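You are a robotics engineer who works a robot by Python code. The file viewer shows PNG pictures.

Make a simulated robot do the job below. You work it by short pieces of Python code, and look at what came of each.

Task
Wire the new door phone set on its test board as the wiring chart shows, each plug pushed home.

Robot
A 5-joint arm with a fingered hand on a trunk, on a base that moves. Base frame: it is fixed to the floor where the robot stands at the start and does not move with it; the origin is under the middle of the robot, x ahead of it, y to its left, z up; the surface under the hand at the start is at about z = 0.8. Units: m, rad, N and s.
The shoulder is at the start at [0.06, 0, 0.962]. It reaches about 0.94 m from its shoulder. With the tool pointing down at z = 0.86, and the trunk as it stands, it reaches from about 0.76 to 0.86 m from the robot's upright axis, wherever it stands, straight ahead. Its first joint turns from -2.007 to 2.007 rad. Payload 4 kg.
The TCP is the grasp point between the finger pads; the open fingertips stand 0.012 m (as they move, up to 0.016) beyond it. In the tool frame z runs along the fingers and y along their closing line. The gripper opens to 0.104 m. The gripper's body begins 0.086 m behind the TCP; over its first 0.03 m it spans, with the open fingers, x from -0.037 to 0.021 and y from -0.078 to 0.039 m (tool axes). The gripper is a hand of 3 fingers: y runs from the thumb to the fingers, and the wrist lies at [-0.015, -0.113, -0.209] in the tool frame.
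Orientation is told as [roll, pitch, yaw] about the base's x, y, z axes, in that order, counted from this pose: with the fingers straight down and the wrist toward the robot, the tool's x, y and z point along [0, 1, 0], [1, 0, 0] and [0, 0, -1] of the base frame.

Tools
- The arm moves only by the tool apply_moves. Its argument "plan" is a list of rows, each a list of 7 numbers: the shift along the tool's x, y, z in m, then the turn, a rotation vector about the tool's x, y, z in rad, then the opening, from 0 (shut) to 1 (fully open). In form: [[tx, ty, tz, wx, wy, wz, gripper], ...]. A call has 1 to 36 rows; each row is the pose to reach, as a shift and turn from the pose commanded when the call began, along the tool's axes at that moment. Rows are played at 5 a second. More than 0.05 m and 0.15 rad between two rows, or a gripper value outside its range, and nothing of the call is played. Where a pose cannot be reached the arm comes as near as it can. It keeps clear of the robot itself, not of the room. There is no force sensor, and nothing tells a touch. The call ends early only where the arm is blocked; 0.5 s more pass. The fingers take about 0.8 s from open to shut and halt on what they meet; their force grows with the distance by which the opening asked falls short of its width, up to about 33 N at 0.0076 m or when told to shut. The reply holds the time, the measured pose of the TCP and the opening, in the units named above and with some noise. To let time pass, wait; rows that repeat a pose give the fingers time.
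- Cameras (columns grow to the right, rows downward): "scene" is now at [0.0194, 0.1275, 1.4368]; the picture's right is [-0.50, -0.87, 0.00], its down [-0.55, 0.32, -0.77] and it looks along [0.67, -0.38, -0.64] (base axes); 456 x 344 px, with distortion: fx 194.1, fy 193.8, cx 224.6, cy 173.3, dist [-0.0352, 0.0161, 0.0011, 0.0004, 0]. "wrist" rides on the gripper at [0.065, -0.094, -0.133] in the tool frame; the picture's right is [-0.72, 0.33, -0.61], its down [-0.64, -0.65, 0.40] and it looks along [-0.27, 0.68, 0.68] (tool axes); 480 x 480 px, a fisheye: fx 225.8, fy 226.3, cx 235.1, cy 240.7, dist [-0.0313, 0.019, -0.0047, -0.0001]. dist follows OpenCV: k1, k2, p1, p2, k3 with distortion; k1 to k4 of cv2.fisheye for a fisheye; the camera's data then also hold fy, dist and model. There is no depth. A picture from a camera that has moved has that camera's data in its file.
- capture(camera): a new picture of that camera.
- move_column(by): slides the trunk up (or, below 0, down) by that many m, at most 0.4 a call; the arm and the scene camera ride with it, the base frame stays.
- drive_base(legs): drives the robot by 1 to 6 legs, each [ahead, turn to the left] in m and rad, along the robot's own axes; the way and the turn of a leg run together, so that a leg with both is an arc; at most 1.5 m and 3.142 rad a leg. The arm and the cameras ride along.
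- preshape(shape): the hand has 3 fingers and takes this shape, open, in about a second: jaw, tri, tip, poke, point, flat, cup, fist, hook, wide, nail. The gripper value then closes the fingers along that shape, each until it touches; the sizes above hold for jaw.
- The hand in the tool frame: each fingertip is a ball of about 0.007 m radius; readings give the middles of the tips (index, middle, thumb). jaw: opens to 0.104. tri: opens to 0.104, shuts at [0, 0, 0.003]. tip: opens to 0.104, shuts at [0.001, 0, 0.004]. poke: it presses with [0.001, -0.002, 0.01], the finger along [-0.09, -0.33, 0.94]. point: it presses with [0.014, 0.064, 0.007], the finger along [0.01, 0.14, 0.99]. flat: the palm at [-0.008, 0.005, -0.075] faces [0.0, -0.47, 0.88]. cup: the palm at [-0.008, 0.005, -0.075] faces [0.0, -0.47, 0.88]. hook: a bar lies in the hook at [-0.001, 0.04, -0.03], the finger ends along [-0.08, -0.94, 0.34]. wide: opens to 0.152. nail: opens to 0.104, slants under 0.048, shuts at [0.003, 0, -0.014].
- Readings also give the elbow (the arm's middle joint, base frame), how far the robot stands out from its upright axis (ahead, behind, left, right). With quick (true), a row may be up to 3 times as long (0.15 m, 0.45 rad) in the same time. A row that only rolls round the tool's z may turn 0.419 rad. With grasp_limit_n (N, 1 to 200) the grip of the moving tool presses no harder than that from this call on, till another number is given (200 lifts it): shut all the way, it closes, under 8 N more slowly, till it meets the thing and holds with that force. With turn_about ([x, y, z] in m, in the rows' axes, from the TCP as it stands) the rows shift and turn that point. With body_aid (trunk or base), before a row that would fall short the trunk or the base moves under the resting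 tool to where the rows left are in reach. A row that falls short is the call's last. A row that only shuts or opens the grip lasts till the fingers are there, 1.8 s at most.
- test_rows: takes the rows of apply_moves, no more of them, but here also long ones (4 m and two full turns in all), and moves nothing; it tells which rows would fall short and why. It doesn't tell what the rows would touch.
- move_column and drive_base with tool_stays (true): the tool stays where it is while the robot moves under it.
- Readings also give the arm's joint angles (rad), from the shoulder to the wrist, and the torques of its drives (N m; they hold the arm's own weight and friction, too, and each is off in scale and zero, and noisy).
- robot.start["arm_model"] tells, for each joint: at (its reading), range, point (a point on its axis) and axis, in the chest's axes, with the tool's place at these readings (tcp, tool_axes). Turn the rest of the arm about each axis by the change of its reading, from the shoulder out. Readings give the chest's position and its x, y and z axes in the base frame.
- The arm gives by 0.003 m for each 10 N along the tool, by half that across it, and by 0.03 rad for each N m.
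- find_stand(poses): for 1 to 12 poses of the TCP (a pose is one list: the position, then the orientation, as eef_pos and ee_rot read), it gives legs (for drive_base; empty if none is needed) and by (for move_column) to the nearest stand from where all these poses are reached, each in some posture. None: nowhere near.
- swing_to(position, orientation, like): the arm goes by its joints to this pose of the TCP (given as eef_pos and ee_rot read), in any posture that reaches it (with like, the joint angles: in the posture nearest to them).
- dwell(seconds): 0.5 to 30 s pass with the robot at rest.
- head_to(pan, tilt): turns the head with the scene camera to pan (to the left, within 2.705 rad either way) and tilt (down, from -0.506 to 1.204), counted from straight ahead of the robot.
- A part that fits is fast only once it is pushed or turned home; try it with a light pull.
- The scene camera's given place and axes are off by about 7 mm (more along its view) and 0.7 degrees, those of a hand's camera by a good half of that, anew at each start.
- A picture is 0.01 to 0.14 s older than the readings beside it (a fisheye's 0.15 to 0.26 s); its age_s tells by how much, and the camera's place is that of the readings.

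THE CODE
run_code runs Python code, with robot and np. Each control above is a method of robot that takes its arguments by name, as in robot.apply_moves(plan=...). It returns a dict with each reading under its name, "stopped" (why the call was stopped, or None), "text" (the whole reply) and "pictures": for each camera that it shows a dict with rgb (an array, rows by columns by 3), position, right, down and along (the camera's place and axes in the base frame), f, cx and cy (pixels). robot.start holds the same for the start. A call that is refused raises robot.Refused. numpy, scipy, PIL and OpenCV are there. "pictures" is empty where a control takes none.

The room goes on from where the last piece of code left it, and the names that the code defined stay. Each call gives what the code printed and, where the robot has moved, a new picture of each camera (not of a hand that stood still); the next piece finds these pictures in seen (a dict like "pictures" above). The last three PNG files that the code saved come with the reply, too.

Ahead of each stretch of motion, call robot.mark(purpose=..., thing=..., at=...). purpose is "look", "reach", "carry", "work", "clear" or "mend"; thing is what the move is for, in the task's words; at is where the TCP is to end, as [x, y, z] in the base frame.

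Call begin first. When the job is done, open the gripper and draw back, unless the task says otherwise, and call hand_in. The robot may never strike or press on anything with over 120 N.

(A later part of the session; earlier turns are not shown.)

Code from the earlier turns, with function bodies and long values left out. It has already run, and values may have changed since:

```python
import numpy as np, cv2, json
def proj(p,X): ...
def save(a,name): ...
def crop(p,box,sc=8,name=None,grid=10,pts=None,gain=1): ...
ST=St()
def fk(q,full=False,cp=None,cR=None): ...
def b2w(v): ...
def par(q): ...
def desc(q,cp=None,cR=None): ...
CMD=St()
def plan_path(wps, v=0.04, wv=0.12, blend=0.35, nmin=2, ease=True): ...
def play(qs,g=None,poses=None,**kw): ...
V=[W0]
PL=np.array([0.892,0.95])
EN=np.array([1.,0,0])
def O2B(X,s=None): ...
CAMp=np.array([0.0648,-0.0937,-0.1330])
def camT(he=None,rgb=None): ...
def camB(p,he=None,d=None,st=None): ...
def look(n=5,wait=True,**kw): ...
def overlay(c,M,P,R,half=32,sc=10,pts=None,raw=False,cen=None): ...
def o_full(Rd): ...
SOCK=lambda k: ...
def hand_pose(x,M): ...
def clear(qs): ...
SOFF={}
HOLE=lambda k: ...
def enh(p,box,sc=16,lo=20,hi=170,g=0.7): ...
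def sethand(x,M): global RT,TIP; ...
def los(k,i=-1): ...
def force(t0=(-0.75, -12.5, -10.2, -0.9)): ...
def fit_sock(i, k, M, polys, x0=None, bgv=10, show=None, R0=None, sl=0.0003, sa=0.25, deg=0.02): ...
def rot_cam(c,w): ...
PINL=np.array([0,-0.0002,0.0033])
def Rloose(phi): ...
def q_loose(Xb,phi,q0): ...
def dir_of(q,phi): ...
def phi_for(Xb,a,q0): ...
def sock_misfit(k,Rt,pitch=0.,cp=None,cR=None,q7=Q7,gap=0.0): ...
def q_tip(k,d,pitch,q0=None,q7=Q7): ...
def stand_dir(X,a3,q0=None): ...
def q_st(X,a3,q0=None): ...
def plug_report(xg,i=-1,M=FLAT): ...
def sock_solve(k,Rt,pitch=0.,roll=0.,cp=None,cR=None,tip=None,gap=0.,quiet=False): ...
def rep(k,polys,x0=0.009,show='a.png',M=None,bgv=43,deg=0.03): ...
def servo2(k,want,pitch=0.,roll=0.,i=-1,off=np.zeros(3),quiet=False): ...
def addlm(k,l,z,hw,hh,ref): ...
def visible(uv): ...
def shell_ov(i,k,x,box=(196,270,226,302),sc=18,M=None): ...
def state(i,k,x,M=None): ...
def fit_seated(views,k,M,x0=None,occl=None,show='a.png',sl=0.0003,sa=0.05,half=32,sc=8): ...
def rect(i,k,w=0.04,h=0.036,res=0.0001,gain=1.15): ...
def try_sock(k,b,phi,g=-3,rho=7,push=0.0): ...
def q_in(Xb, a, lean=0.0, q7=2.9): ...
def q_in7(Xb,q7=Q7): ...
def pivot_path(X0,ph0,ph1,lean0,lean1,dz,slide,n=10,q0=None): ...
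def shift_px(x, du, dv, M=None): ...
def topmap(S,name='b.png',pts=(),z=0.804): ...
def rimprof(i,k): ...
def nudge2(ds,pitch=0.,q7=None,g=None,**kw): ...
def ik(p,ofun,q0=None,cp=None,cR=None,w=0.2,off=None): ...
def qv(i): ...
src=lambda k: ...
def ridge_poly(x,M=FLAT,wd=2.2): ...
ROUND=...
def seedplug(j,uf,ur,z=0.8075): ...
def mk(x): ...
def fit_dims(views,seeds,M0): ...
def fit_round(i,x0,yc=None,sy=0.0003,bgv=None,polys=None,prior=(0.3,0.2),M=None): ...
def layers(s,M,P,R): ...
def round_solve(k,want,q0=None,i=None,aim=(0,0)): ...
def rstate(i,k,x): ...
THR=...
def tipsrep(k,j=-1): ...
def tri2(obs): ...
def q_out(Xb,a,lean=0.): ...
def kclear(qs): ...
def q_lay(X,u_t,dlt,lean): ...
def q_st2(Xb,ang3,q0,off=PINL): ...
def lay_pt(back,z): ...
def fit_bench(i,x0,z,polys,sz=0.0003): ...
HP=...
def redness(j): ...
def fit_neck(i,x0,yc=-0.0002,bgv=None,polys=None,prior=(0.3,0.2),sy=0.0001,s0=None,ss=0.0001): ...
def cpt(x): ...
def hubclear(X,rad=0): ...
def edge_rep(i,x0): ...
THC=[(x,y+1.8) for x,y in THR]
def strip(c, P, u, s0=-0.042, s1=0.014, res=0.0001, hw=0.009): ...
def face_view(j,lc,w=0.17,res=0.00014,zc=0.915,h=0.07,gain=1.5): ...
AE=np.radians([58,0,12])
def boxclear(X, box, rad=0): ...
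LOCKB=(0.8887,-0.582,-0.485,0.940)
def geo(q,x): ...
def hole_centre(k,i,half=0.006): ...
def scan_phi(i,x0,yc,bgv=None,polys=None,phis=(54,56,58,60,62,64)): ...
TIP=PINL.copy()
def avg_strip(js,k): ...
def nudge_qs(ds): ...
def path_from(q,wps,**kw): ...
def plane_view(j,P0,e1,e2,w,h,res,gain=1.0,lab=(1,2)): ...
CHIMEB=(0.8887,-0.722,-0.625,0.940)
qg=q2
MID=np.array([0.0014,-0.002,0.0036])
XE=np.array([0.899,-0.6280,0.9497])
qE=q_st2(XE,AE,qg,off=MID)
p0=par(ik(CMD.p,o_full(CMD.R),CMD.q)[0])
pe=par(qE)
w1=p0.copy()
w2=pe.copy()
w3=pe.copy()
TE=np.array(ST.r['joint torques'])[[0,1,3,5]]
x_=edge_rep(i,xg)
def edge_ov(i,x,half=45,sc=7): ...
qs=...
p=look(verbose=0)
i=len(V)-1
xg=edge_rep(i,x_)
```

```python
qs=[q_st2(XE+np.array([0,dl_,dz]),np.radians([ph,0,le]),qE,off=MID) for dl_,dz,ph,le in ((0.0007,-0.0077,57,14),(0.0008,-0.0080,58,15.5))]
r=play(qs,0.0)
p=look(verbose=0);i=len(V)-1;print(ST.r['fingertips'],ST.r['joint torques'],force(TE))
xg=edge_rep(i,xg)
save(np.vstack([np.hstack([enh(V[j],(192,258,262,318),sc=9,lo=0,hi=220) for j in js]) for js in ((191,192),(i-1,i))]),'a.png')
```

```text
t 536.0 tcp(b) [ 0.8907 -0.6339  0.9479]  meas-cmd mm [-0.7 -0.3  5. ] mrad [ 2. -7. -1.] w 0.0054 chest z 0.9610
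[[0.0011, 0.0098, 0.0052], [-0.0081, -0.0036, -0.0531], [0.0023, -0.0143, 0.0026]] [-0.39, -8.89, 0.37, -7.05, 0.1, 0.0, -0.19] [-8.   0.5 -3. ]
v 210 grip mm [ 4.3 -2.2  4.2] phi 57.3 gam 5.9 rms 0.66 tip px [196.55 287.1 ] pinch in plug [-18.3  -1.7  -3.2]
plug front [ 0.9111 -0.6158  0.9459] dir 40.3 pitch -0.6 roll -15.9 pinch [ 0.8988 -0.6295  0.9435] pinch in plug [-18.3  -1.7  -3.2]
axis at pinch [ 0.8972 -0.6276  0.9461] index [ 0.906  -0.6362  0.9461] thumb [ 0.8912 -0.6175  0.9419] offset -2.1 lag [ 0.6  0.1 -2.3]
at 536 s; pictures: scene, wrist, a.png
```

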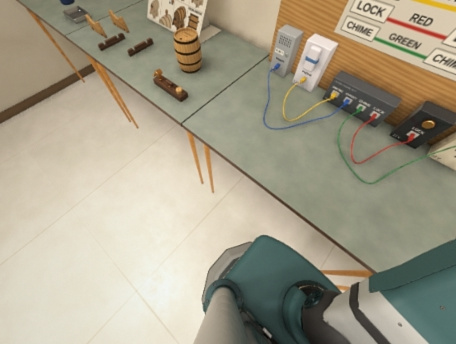

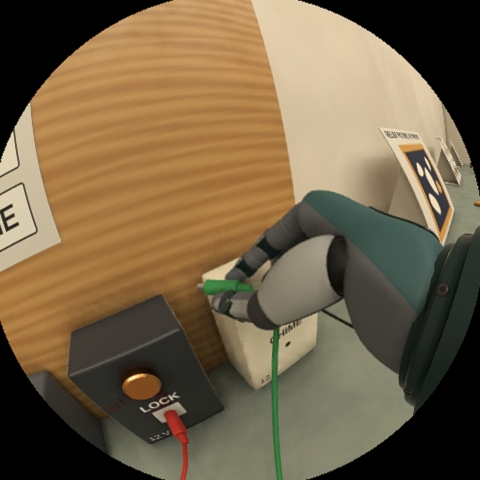

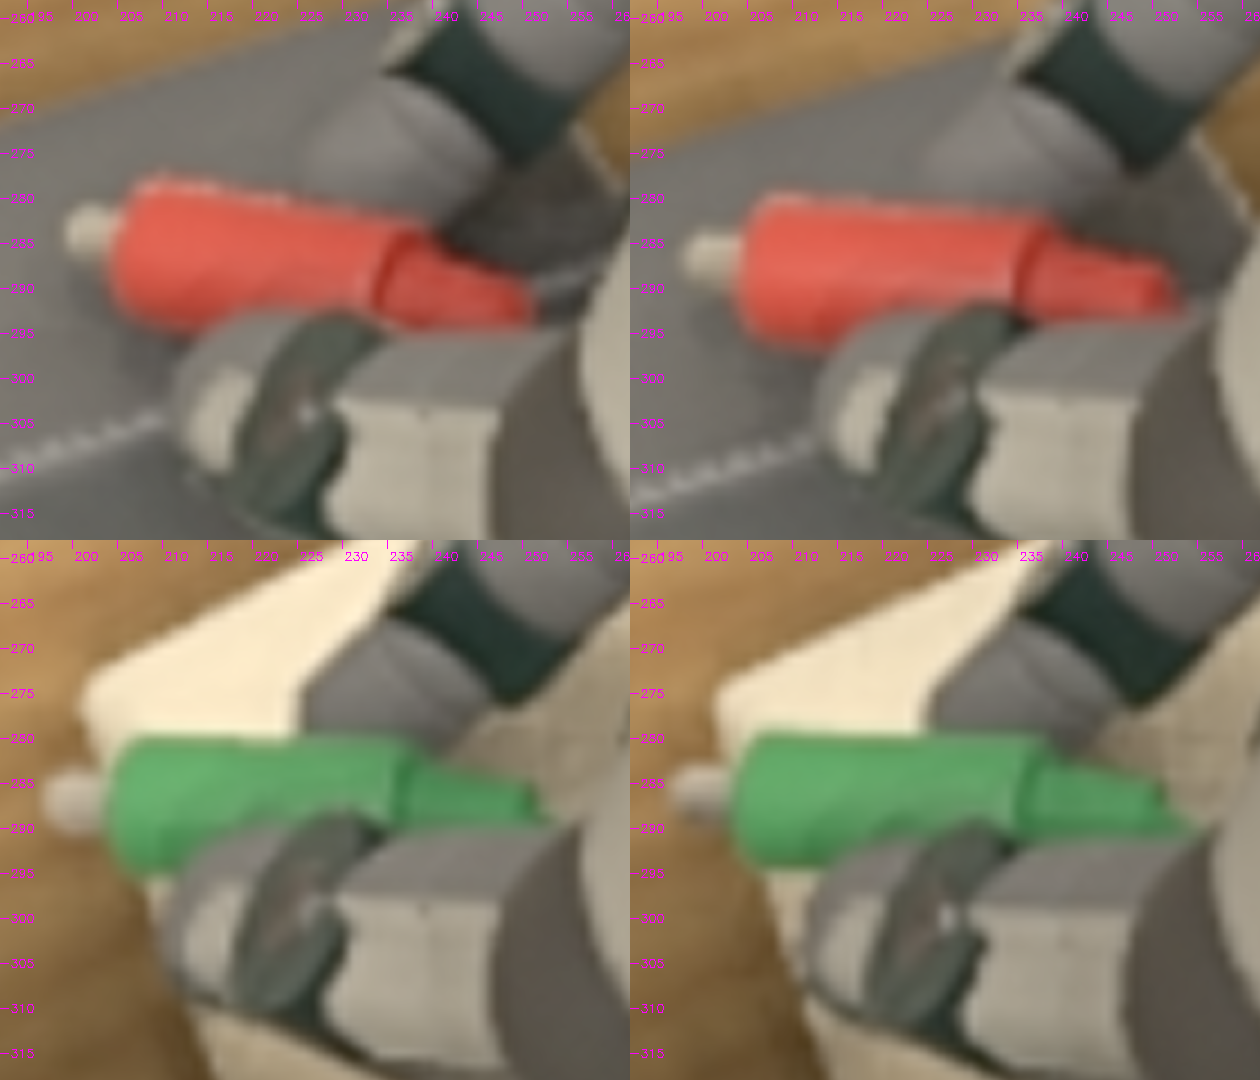

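```python
qs=[q_st2(XE+np.array([dn,0.0008,dz]),np.radians([58,0,le]),qE,off=MID) for dn,dz,le in ((0,-0.0073,15),(0,-0.0060,14.5),(0,-0.004,14),(-0.0005,0.0,13),(-0.004,0.004,13))]
r=play(qs,0.0,grasp_limit_n=14)
p=look(verbose=0);i=len(V)-1;print(ST.r['fingertips'],ST.r['joint torques']);iE=i
x_=edge_rep(i,xg)
t=p['tips'];ym=0.5*(t[0][1]+t[2][1])
SG=scan_phi(i,x_,ym,phis=(54,56,58,60,62))
save(np.vstack([np.hstack([enh(V[j],(192,258,262,318),sc=9,lo=0,hi=220) for j in js]) for js in ((191,192),(i-1,i))]),'a.png')
```

```text
t 537.9 tcp(b) [ 0.8878 -0.6334  0.9545]  meas-cmd mm [ 0.4  0.2 -0.4] mrad [-5. -1.  3.] w 0.0049 chest z 0.9610
[[0.0011, 0.0083, 0.0048], [-0.008, -0.0014, -0.0594], [-0.0004, -0.0138, 0.0028]] [-0.88, -11.07, -0.04, -10.45, 0.08, -1.14, 0.11]
v 211 grip mm [ 2.9 -2.7  4.8] phi 55.8 gam 6.2 rms 0.75 tip px [196.92 288.36] pinch in plug [-18.2  -2.2  -1.6]
plug front [ 0.9074 -0.6161  0.9539] dir 40.7 pitch 0.6 roll -13.4 pinch [ 0.8952 -0.6298  0.9527] pinch in plug [-18.2  -2.2  -1.6]
axis at pinch [ 0.8936 -0.6279  0.9537] index [ 0.9014 -0.6355  0.9548] thumb [ 0.8873 -0.6192  0.9495] offset -1.6 lag [0.  0.3 0.4]
v 211 grip mm [ 2.9 -2.7  4.7] phi 54.0 gam 7.5 rms 0.76 tip px [196.5  288.34] pinch in plug [-18.1  -2.1  -1.5]
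v 211 grip mm [ 2.9 -2.7  4.8] phi 56.0 gam 6.0 rms 0.75 tip px [196.98 288.36] pinch in plug [-18.1  -2.2  -1.6]
v 211 grip mm [ 3.  -2.7  4.4] phi 58.0 gam 4.9 rms 0.75 tip px [197.7  288.43] pinch in plug [-17.8  -2.3  -1.9]
v 211 grip mm [ 3.2 -2.7  4.8] phi 60.0 gam 3.2 rms 0.75 tip px [198.07 288.39] pinch in plug [-18.   -2.4  -2. ]
v 211 grip mm [ 3.5 -2.8  4.8] phi 62.0 gam 2.2 rms 0.75 tip px [198.4 288.4] pinch in plug [-18.1  -2.4  -2.4]
at 538 s; pictures: scene, wrist, a.png
```

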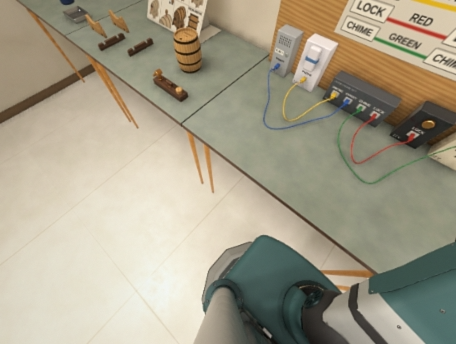

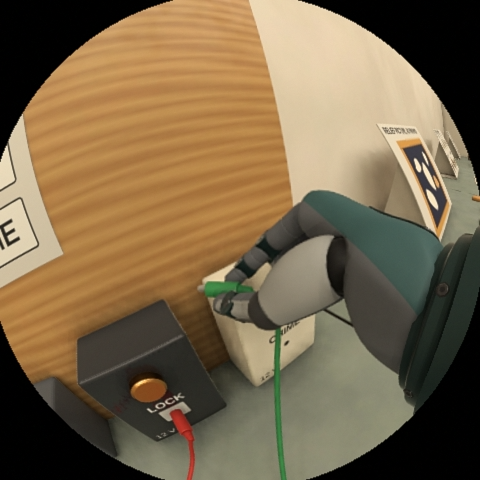

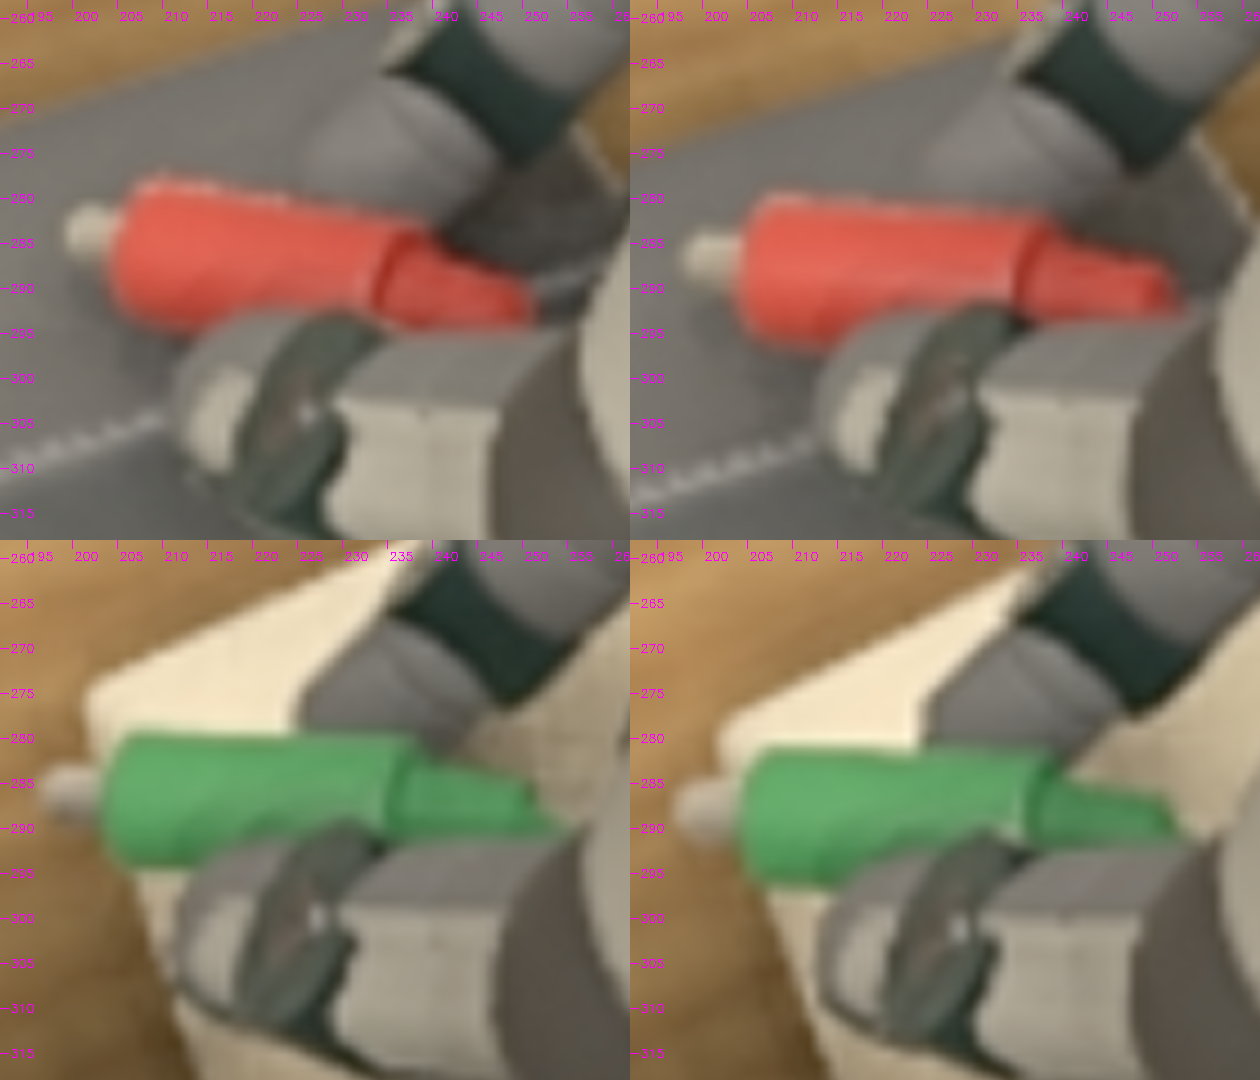

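```python
for j in (194,198,201,204,208): print(j,hole_centre('chime',j).round(4),los('chime',j).round(2))
SOFF['chime']=np.array([PL[0],-0.6735,0.8502])-SOCK('chime');SOFF['chime'][0]=0;print(HOLE('chime'))
xg=fit_round(iE,np.r_[SG[58][:3],np.radians(57.5),SG[58][4]],yc=-0.0023,sy=0.0001,polys=[THC],prior=(0.002,0.3));sethand(xg,ROUND)
qe=round_solve('chime',-EN*0.012+np.array([0,-0.0003,0.0003]));pe=par(qe);p0=par(ik(CMD.p,o_full(CMD.R),CMD.q)[0]);print(desc(qe))
geo(qe,xg)
w1=p0.copy();w1[:3]+=b2w(np.array([-0.062,-0.006,0.0]));w1[4]+=0.25;w1[3]+=0.06
w2=pe.copy();w2[:3]+=b2w(np.array([-0.014,0.004,0.014]));w2[4]-=0.12
qs=plan_path([w1,w2,pe],v=0.022,wv=0.13,blend=0.3);print(len(qs));clear(qs);kclear(qs)
tips=np.array([O2B(fk(q)[0]+fk(q)[1]@TIP) for q in qs]);print(tips.round(3))
print('tip to chime',(boxclear(tips,CHIMEB,0.003)*1e3).round(0),'to lock',(boxclear(tips,LOCKB,0.003)*1e3).round(0))
print('hand to chime',[round(1e3*boxclear(O2B(fk(q)[0]+HP@fk(q)[1].T),CHIMEB).min()) for q in qs])
```

```text
194 [ 0.8887 -0.6737  0.8501] [ 1.   -0.84 -1.33]
198 [ 0.8887 -0.6738  0.85  ] [ 1.   -0.99 -1.59]
201 [ 0.8887 -0.6732  0.8501] [ 1.   -0.46 -1.2 ]
204 [ 0.8887 -0.6733  0.8502] [ 1.   -0.41 -0.34]
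208 [ 0.8887 -0.674   0.8495] [ 1.   -0.82 -1.74]
[ 0.888748 -0.6735    0.8502  ]
v 211 grip mm [ 2.8 -2.3  5.6] phi 57.5 gam 5.0 rms 0.76 tip px [197.36 288.35] pinch in plug [-18.6  -1.7  -1.1]
q [0.229 0.596 1.708 0.146 2.071] e 0.0000 over bench 28
q [0.23 0.6  1.71 0.15 2.07] tcp [ 0.84  -0.678  0.85 ] tilt 52.5 ytilt -45.1 ydir -97.8 wrist [ 0.666 -0.656  1.012] elbow [ 0.388 -0.581  1.221] cam [ 0.771 -0.696  1.01 ]
  tip [ 0.8767 -0.6738  0.8505]
  front [ 0.8674 -0.6738  0.8505]
  pinch [ 0.8489 -0.6738  0.8505]
  back [ 0.8412 -0.6738  0.8505]
  boot [ 0.831  -0.6738  0.8505]
  index [ 0.85   -0.6804  0.8424]
  middle [ 0.792  -0.689   0.8718]
  thumb [ 0.8494 -0.6646  0.8581]
12
over bench mm [146. 148. 147. 135. 120. 104.  89.  75.  61.  46.  34.  28.] to face mm [-10.  12.  32.  41.  45.  45.  46.  47.  47.  46.  39.  34.]
to knob mm [ 73.  80.  91.  96.  97.  99. 101. 105. 110. 116. 120. 122.]
[[ 0.906 -0.612  0.954]
 [ 0.885 -0.615  0.956]
 [ 0.866 -0.619  0.956]
 [ 0.859 -0.625  0.947]
 [ 0.858 -0.631  0.935]
 [ 0.859 -0.638  0.922]
 [ 0.86  -0.645  0.909]
 [ 0.861 -0.652  0.895]
 [ 0.862 -0.659  0.881]
 [ 0.864 -0.666  0.866]
 [ 0.872 -0.671  0.855]
 [ 0.877 -0.674  0.851]]
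tip to chime [16. 16. 25. 27. 28. 27. 26. 25. 24. 22. 14.  9.] to lock [30. 34. 43. 50. 55. 60. 66. 72. 78. 85. 88. 90.]
hand to chime [11, 17, 35, 41, 45, 45, 46, 47, 47, 46, 39, 34]
at 538 s; pictures: none, as the robot has not moved
```

```python
robot.mark(purpose='carry',thing='green plug to the CHIME unit',at=list(map(float,fk(qe)[0])))
r=play(qs,0.0)
p=look(verbose=1);i=len(V)-1;print(ST.r['fingertips']);iC=i
T0=np.array(ST.r['joint torques'])[[0,1,3,5]];print('T0',T0)
print('hole',hole_centre('chime',i).round(4))
SC=scan_phi(i,xg,-0.0023,phis=(54,56,58,60,62))
x_=fit_round(i,xg,yc=-0.0023,sy=0.0001,polys=[THC],bgv=201)
d,L=rstate(i,'chime',xg);d,L=rstate(i,'chime',x_);tipsrep('chime')
save(overlay(camT(rgb=p['rgb']*1.1),*hand_pose(x_,ROUND),raw=True,cen=(215,287),half=36,sc=9),'a.png')
```

```text
t 541.1 tcp(b) [ 0.8375 -0.6768  0.8489]  meas-cmd mm [-2.6  0.8 -0.9] mrad [-4.  3.  1.] w 0.0050 chest z 0.9610
he [-2.9 -1.4  3.1 -1.1  5.   2.4  0.9  1.7  2.6  0. ] +- [0.2 0.1 0.3 0.4 0.4 0.4] planes [0.8888 0.9473] [0.5 0.5] sock z 0.8499 stand 1 [ 0.6  0.6 11.3]
 v 212 1 rms 0.01 d [-0.3 -1.  -0.6 -0.   0.1 -0.2]
[[0.0016, 0.0093, 0.0053], [-0.008, -0.0014, -0.0594], [0.0023, -0.0133, 0.0029]]
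T0 [ -0.99 -11.41 -10.16  -0.79]
hole [ 0.8888 -0.6735  0.8503]
v 212 grip mm [ 4.1 -2.3  4.3] phi 54.0 gam 6.1 rms 0.48 tip px [196.02 286.39] pinch in plug [-18.4  -1.7  -2.7]
v 212 grip mm [ 4.2 -2.3  4.3] phi 56.0 gam 4.7 rms 0.47 tip px [196.55 286.39] pinch in plug [-18.3  -1.8  -2.9]
v 212 grip mm [ 4.3 -2.3  4.5] phi 58.0 gam 3.1 rms 0.47 tip px [197.02 286.4 ] pinch in plug [-18.4  -1.9  -3. ]
v 212 grip mm [ 4.5 -2.3  4.7] phi 60.0 gam 1.9 rms 0.46 tip px [197.4  286.51] pinch in plug [-18.5  -2.   -3.2]
v 212 grip mm [ 4.7 -2.3  4.6] phi 62.0 gam 0.8 rms 0.47 tip px [197.92 286.54] pinch in plug [-18.4  -2.1  -3.5]
v 212 grip mm [ 4.3 -2.3  4.5] phi 58.3 gam 2.9 rms 0.46 tip px [197.1  286.42] pinch in plug [-18.4  -1.9  -3. ]
tip-hole [-14.51  -1.12  -0.05] yaw -0.1 pitch up -0.2 off los [  1.96 -20.93] los [ 1.    0.21 -1.44] hole px [182.8  288.86] tip px [197.36 288.37] pinch-hole [-42.4  -1.5  -2. ]
tip-hole [-14.59  -2.78   0.39] yaw -1.0 pitch up -2.3 off los [  0.32 -20.6 ] los [ 1.    0.21 -1.44] hole px [182.8  288.86] tip px [197.1  286.42] pinch-hole [-42.4  -1.5  -2. ]
PINL [-42.4  -1.5  -2. ] index [-40.7  -8.6  -8.6] thumb [-40.3   6.1   8.7] line left of axis -1.0 lag [2.5 0.8 0.2]
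at 542 s; pictures: scene, wrist, a.png
```

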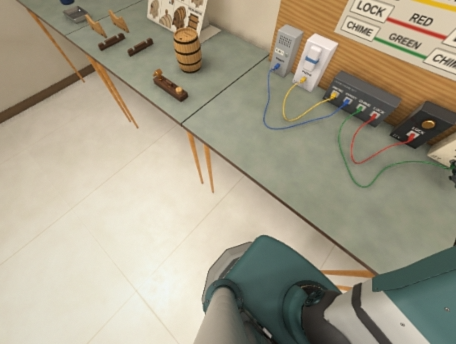

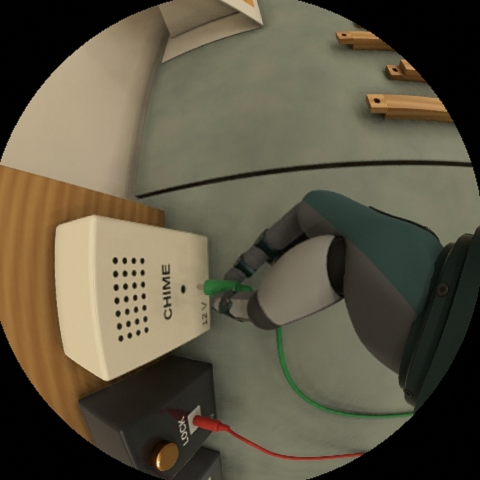

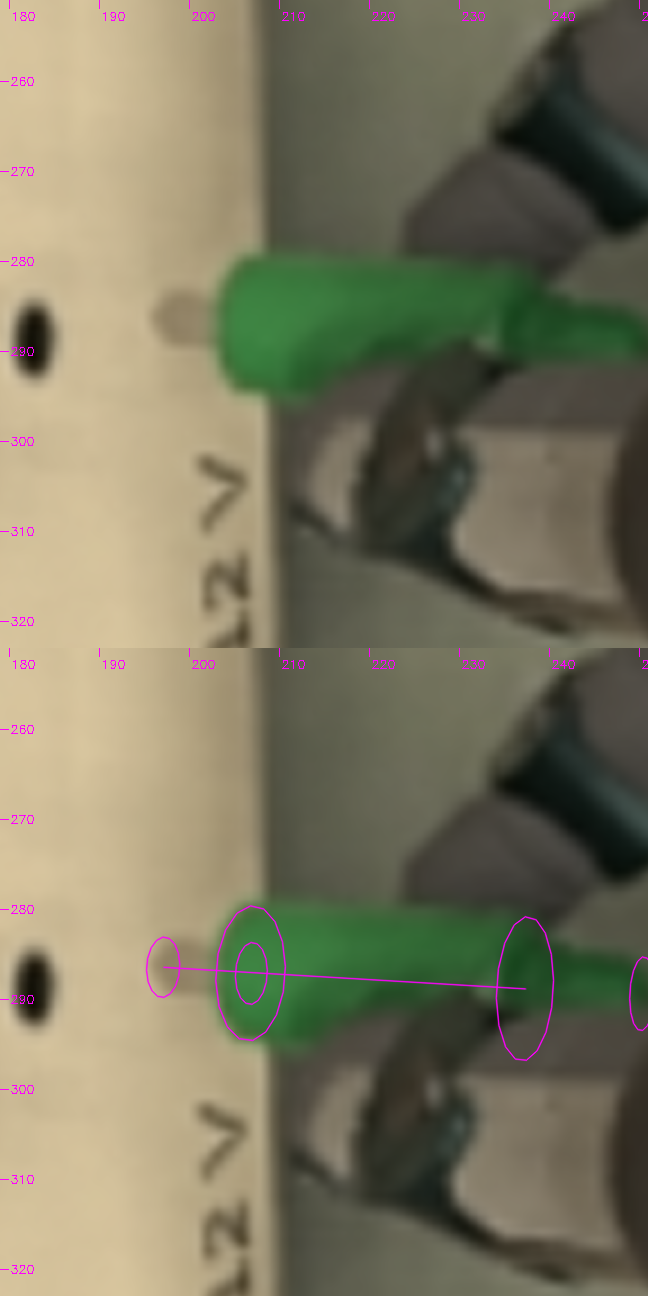

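```python
xg=fit_round(iC,SC[58],yc=-0.0021,sy=0.0001,polys=[THC],bgv=201,prior=(0.01,0.3));sethand(xg,ROUND);rstate(iC,'chime',xg)
q0=ik(CMD.p,o_full(CMD.R),CMD.q)[0]
q1=round_solve('chime',np.array([-0.003,0.0003,0.0001]),q0=q0,i=iC);print(q0.round(3))
qs=[q0+(q1-q0)*s for s in (0.25,0.6,0.88,1)];clear(qs)
print(np.array([O2B(fk(q)[0]+fk(q)[1]@TIP)-HOLE('chime') for q in qs]).round(4))
robot.mark(purpose='work',thing='green plug into the CHIME unit',at=list(map(float,fk(q1)[0]+b2w(EN*0.011))))
r=play(qs,0.0)
p=look(verbose=0);i=len(V)-1
d,L=rstate(i,'chime',xg);print(force(T0),ST.r['fingertips']);tipsrep('chime')
x_=fit_round(i,xg,yc=-0.0021,sy=0.0001,bgv=201,polys=[THC],prior=(0.01,0.2));rstate(i,'chime',x_);sethand(xg,ROUND)
save(shell_ov(i,'chime',x_,box=(186,272,246,302),M=ROUND),'b.png')
```

```text
v 212 grip mm [ 4.2 -2.1  4.8] phi 58.0 gam 3.2 rms 0.46 tip px [197.03 286.41] pinch in plug [-18.6  -1.7  -2.7]
tip-hole [-14.44  -2.76   0.25] yaw -1.0 pitch up -1.9 off los [  0.31 -20.52] los [ 1.    0.21 -1.44] hole px [182.8  288.86] tip px [197.03 286.41] pinch-hole [-42.4  -1.5  -2. ]
q [0.222 0.62  1.689 0.103 2.057] e 0.0000 over bench 27
[0.229 0.595 1.708 0.146 2.071]
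over bench mm [28. 28. 27. 27.] to face mm [31. 27. 24. 22.]
[[-0.0091 -0.0012  0.0006]
 [-0.0051 -0.0002  0.0005]
 [-0.0019  0.0007  0.0005]
 [-0.0005  0.0011  0.0004]]
t 542.9 tcp(b) [ 0.851  -0.6754  0.8497]  meas-cmd mm [-0.6 -0.1  1.1] mrad [-2. -4. -1.] w 0.0048 chest z 0.9610
tip-hole [-0.96  0.85  0.01] yaw 0.1 pitch up 0.2 off los [ 1.02 -1.44] los [ 1.    0.18 -1.52] hole px [196.05 285.32] tip px [197.03 286.43] pinch-hole [-28.9   1.5  -3.2]
[-0.6  0.2  0.8] [[0.0016, 0.0093, 0.0053], [-0.008, -0.0014, -0.0594], [0.0023, -0.0128, 0.0029]]
PINL [-28.9   1.5  -3.2] index [-26.8  -5.6  -9.7] thumb [-27.3   9.    7.1] line left of axis 2.1 lag [0.4 0.2 0.4]
v 213 grip mm [ 5.  -2.1  4.4] phi 57.9 gam 2.4 rms 0.56 tip px [196.69 285.37] pinch in plug [-18.6  -1.7  -3.6]
tip-hole [-0.92 -0.06  0.45] yaw -0.5 pitch up -0.3 off los [ 0.11 -0.95] los [ 1.    0.18 -1.52] hole px [196.05 285.32] tip px [196.69 285.37] pinch-hole [-28.9   1.5  -3.2]
at 543 s; pictures: scene, wrist, b.png
```

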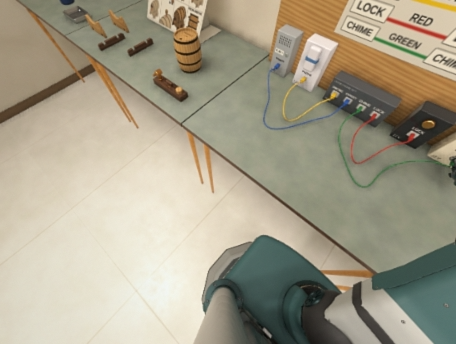

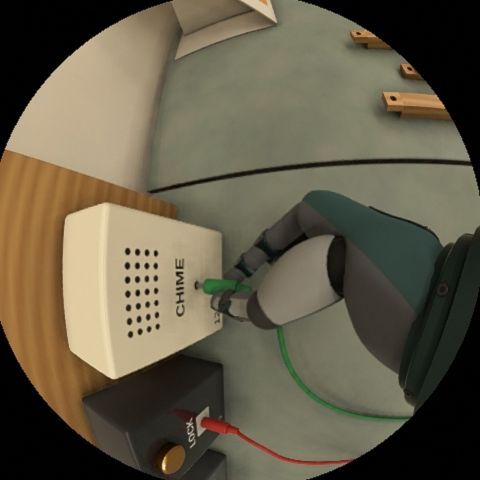

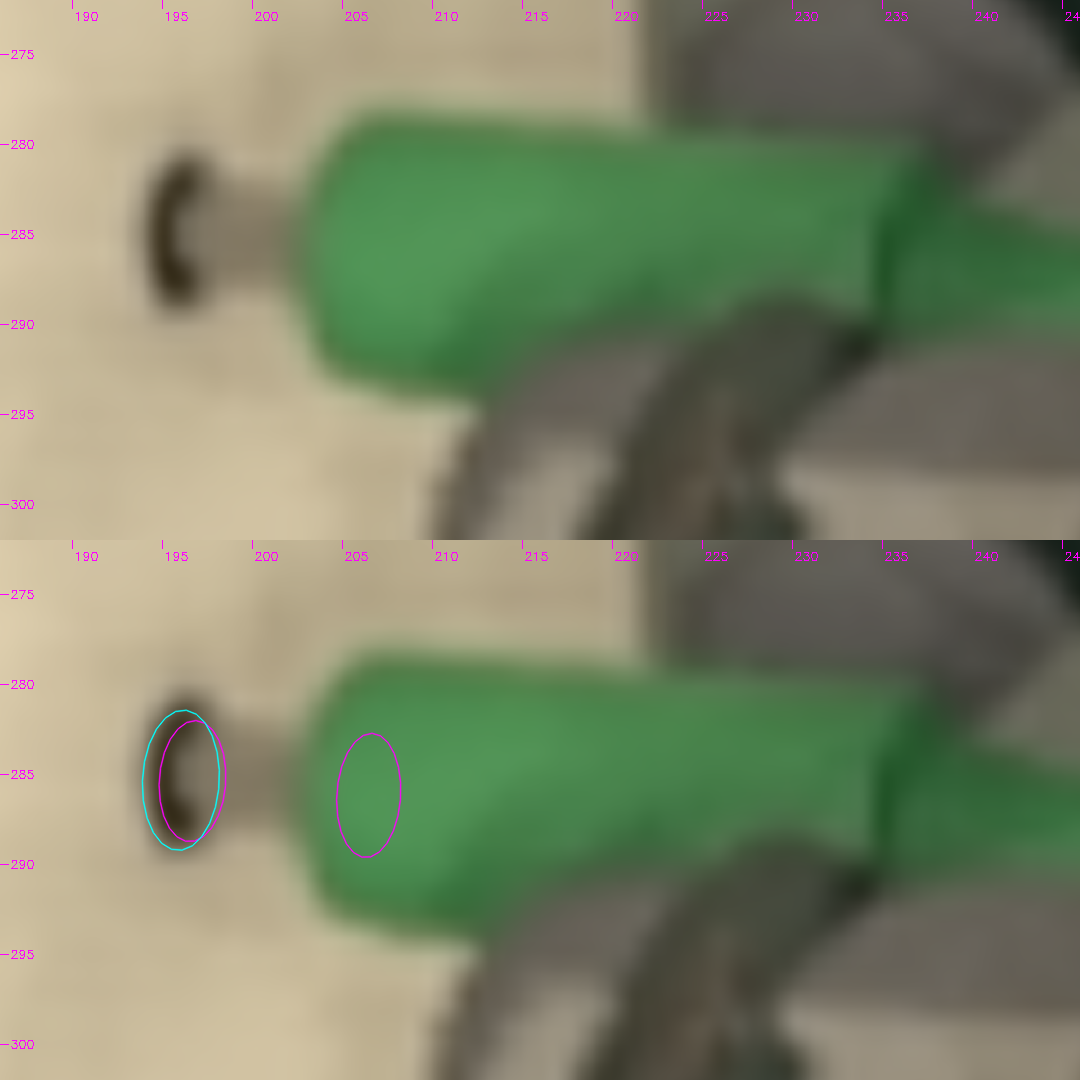

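```python
TIP=PINL.copy()
r=nudge2(np.array([[1.6,-0.3,0.0],[3.6,-0.8,0.2],[5.8,-1.2,0.4],[7.8,-1.4,0.6]])*1e-3,g=0.0,grasp_limit_n=19)
p=look(verbose=0,free=False,wait=False,n=3);i=len(V)-1
print(force(T0),ST.r['fingertips']);tipsrep('chime')
xk=fit_sock(i,'chime',ROUND,[THC],x0=[0.004,0,0,0,0,0],bgv=201,show='a.png',sl=0.0001)
for j in (134,135,136): tipsrep('hC',j)
```

```text
t 544.6 tcp(b) [ 0.8567 -0.6766  0.8506]  meas-cmd mm [-2.7  0.2  1.4] mrad [-3.  1.  3.] w 0.0048 chest z 0.9620
[ 5.7 -0.8  1. ] [[0.0011, 0.0087, 0.0045], [-0.008, -0.0014, -0.0594], [0.0027, -0.0111, 0.003]]
PINL [-23.7   0.5  -1. ] index [-22.6  -6.1  -7. ] thumb [-22.    6.6   8.3] line left of axis -0.2 lag [ 3.1 -0.2 -1.3]
v 214 depth 4.3 off l,z [ 0. -0.] roll,pitch(+down),yaw [-0.  -0.5  1.4] rms 0.46 pinch in plug [-17.8   0.2  -2.1] pinch-hole [-22.8   1.5  -0. ]
PINL [-22.9   3.   -0.2] index [-22.4  -0.5 -10.1] thumb [-22.2   5.1   9.4] line left of axis 2.3 lag [-0.9 -0.4 -0.4]
PINL [-17.1   1.7  -1.6] index [-16.6  -1.8 -11.5] thumb [-18.9   6.2   5.9] line left of axis 3.2 lag [ 5.3 -0.1  1.4]
PINL [-15.3   1.1   0.1] index [-14.9  -2.2 -10.7] thumb [-17.    6.1   6.9] line left of axis 2.6 lag [ 9.5 -1.3  0.9]
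at 545 s; pictures: scene, wrist, a.png
```

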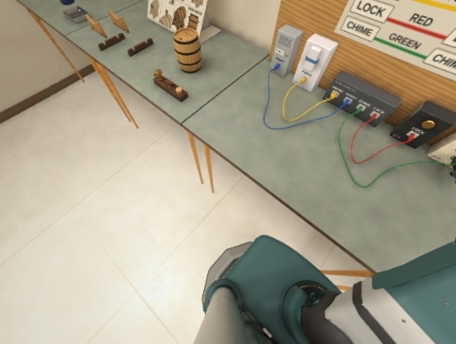

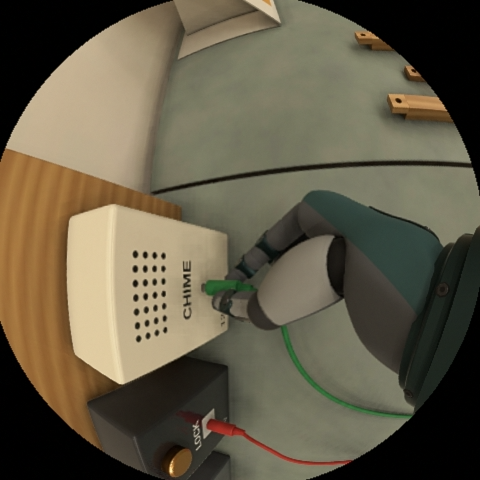

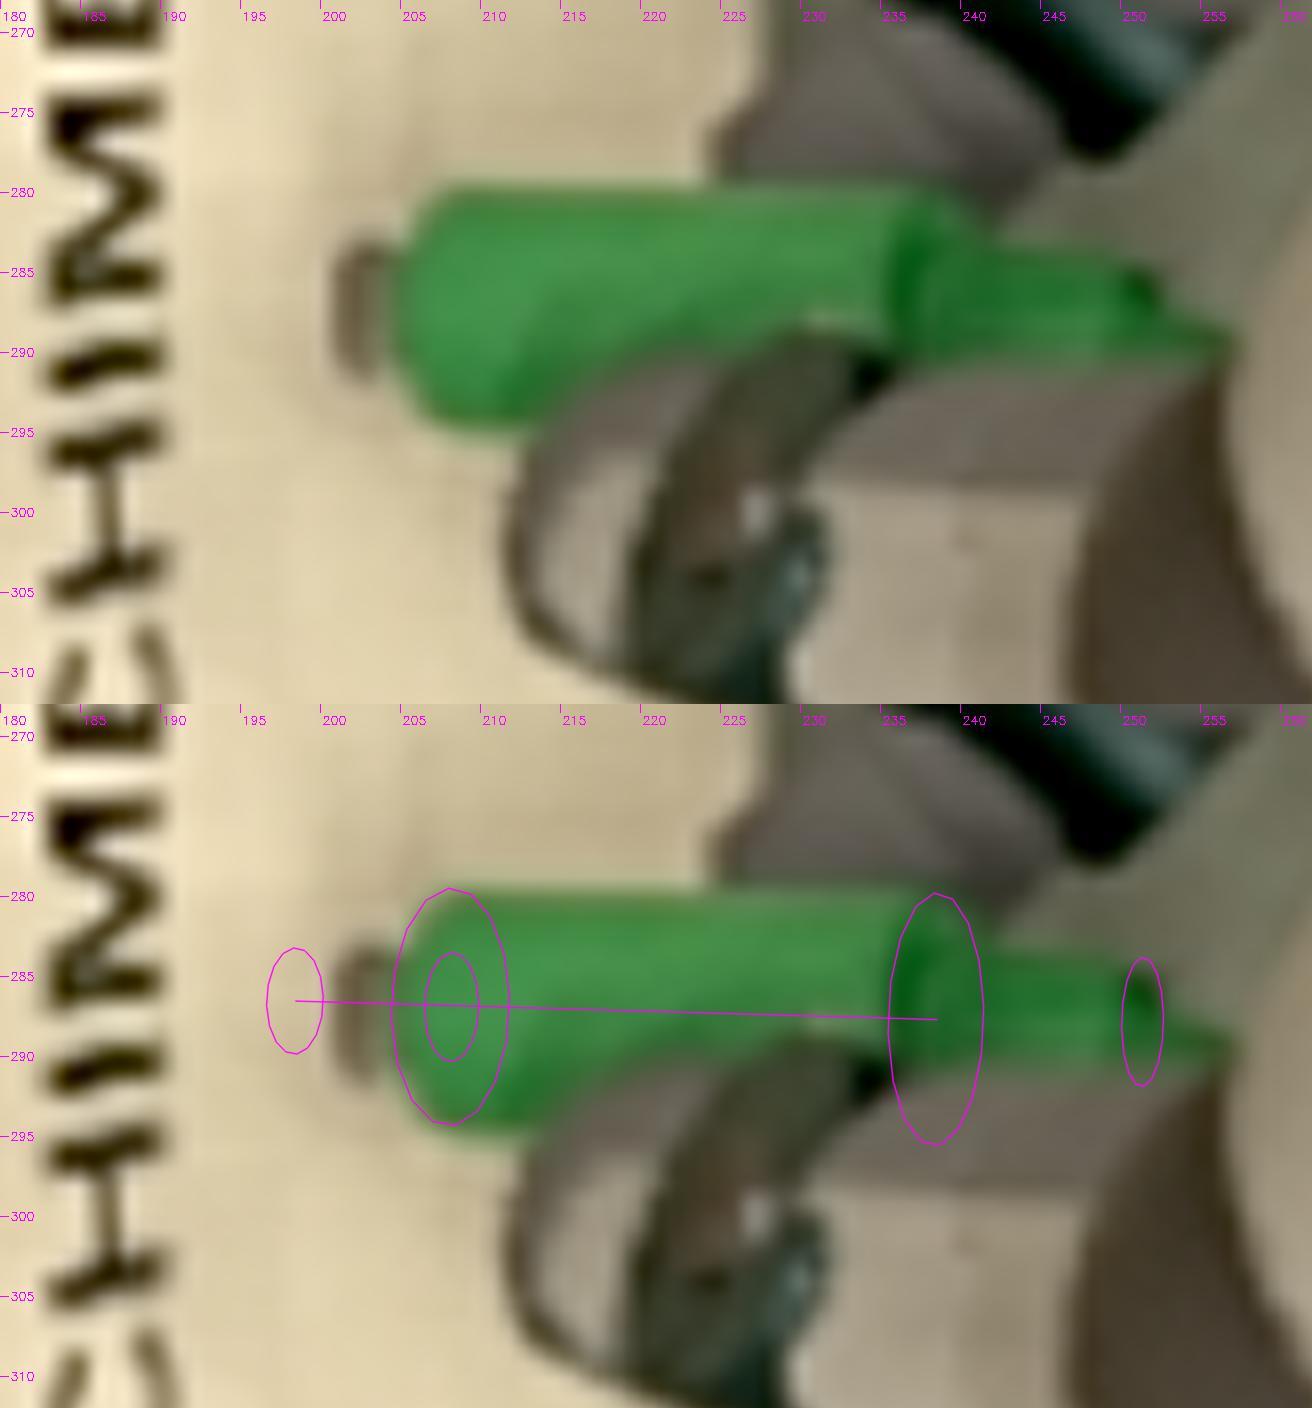

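```python
dl=np.array([11.5,0.6,0.6])*1e-3
r=nudge2([dl*s for s in (0.08,0.33,0.6,0.85,1)],g=0.0,grasp_limit_n=200)
p=look(verbose=0,free=False,wait=True);i=len(V)-1
print(force(T0),ST.r['fingertips']);tipsrep('chime')
xk=fit_sock(i,'chime',ROUND,[THR],x0=[0.008,0,0,0,0,0],bgv=201,show='a.png',sl=0.00005)
```

```text
t 545.8 tcp(b) [ 0.8646 -0.6745  0.8494]  meas-cmd mm [-6.3  1.8 -0.4] mrad [ 2.  6. -4.] w 0.0034 chest z 0.9620
[17.3 -2.3  1.5] [[0.0011, 0.0087, 0.0045], [-0.008, -0.0014, -0.0594], [0.0011, -0.0113, 0.0026]]
PINL [-15.7   2.4  -1.7] index [-14.6  -4.2  -7.8] thumb [-15.1   9.4   7. ] line left of axis 2.2 lag [ 6.6 -1.5  0.1]
v 215 depth 10.1 off l,z [0. 0.] roll,pitch(+down),yaw [ 0.  -0.4  1.9] rms 0.67 pinch in plug [-15.5  -0.7  -3.8] pinch-hole [-14.8   3.4  -0.8]
at 546 s; pictures: scene, wrist, a.png
```

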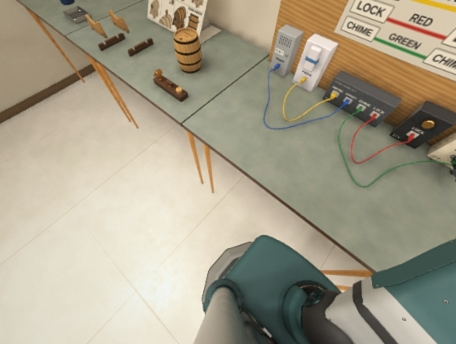

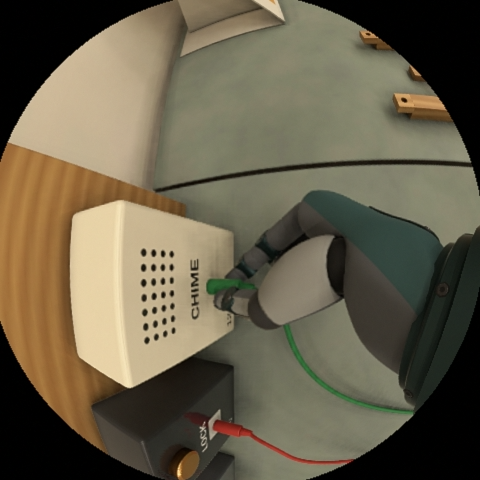

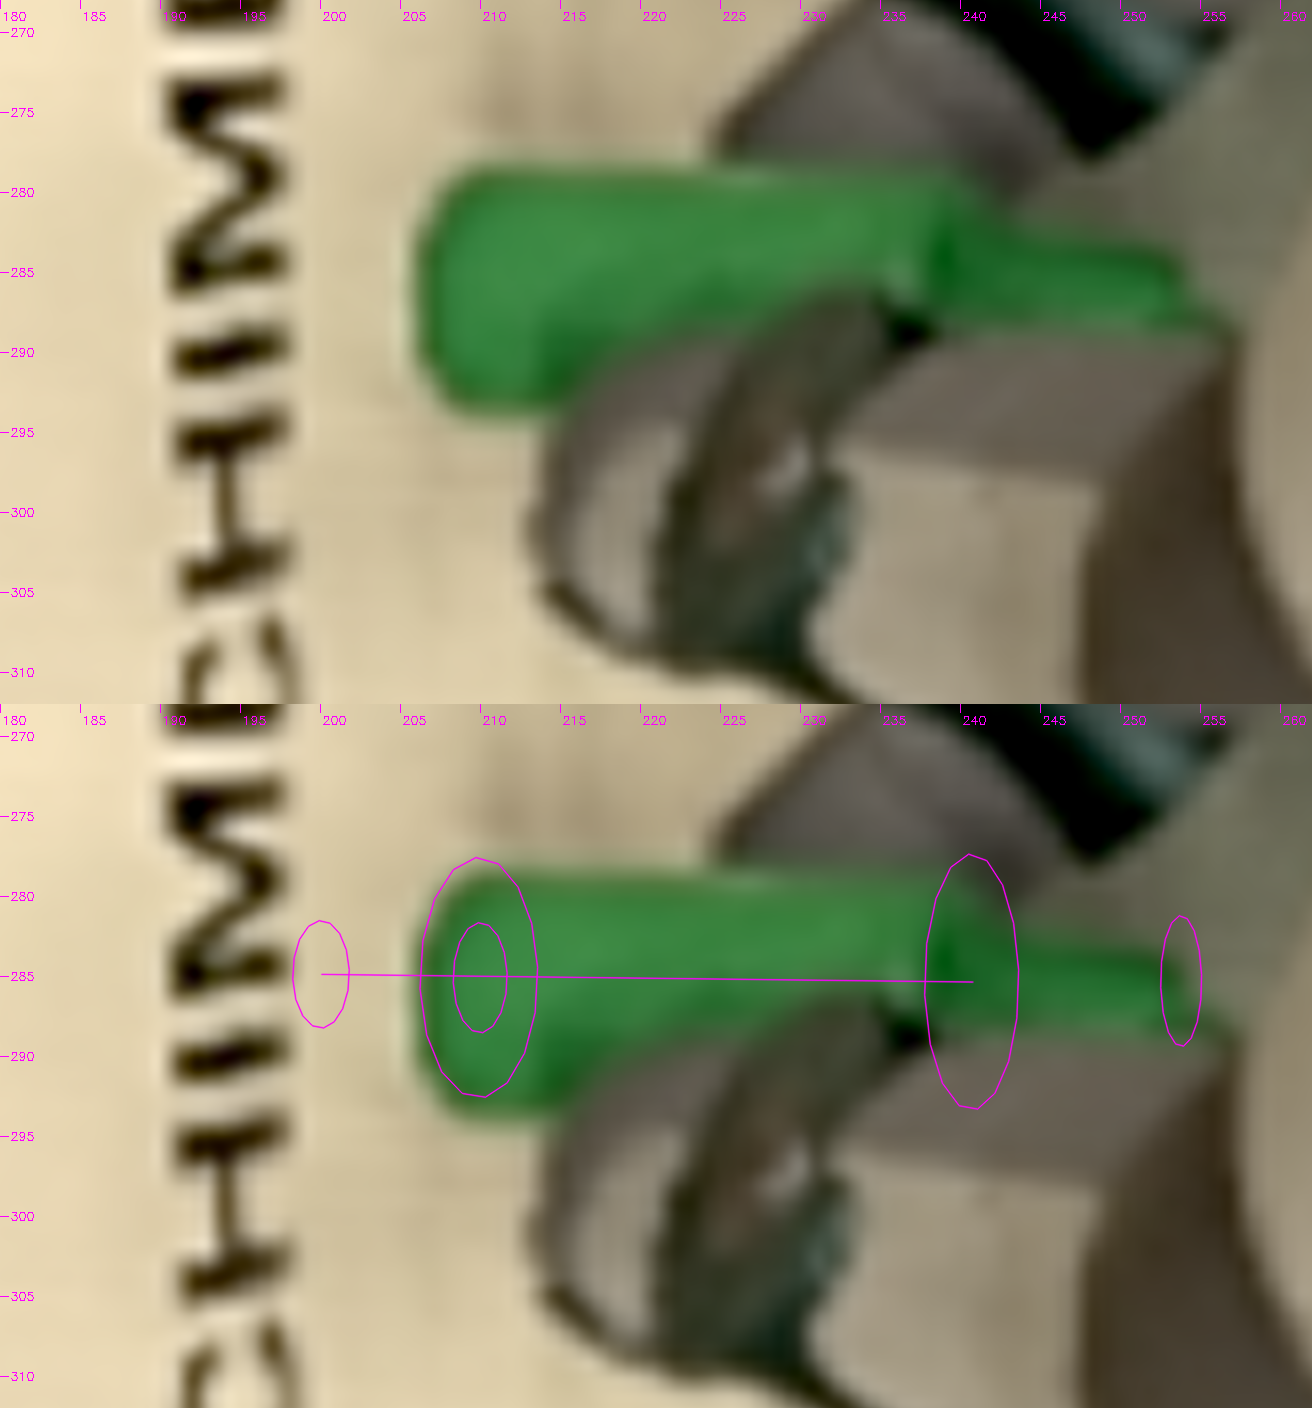

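```python
dl=np.array([-12.8,-0.3,-0.4])*1e-3
r=nudge2([dl*s for s in (0.4,0.75,0.93,1)],g=0.0)
p=look(verbose=0,free=False,wait=True);i=len(V)-1
print(force(T0));tipsrep('chime')
xk=fit_sock(i,'chime',ROUND,[THR],x0=[0.009,0,0,0,0,0],bgv=201,show=None,sl=0.00005)
rows=[]
for j,k in ((214,'chime'),(215,'chime'),(i,'chime'),(136,'hC'),(137,'hC')):
    im,a=strip(camB(V[j]),HOLE(k),EN,s1=0.025);im=np.ascontiguousarray(np.clip(255*(np.clip(im,0,255)/200)**0.8,0,255).astype(np.uint8))
    for s in (0.015,0,-0.0262,-0.0364): x=int((0.025-s)/0.0001);cv2.line(im,(x,0),(x,25),(255,0,255),1);cv2.line(im,(x,155),(x,180),(255,0,255),1)
    cv2.putText(im,'%d %s %.0f'%(j,k,a),(4,16),0,0.5,(0,255,255),1);rows.append(im)
save(cv2.resize(np.vstack(rows),None,fx=1.3,fy=1.3),'a.png')
```

```text
t 547.5 tcp(b) [ 0.8604 -0.6748  0.8498]  meas-cmd mm [2.3 1.6 0.4] mrad [ 1. -3.  3.] w 0.0033 chest z 0.9623
[-8.6 -0.7  1.2]
PINL [-19.7   2.1  -1.3] index [-18.6  -4.6  -7.3] thumb [-18.1   8.2   8.3] line left of axis 1.1 lag [-2.2 -1.5 -0.7]
v 216 depth 9.3 off l,z [0.1 0. ] roll,pitch(+down),yaw [ 0.1 -0.8  2.3] rms 0.72 pinch in plug [-18.7  -0.1  -3.8] pinch-hole [-18.8   3.1  -0.4]
at 548 s; pictures: scene, wrist, a.png
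```

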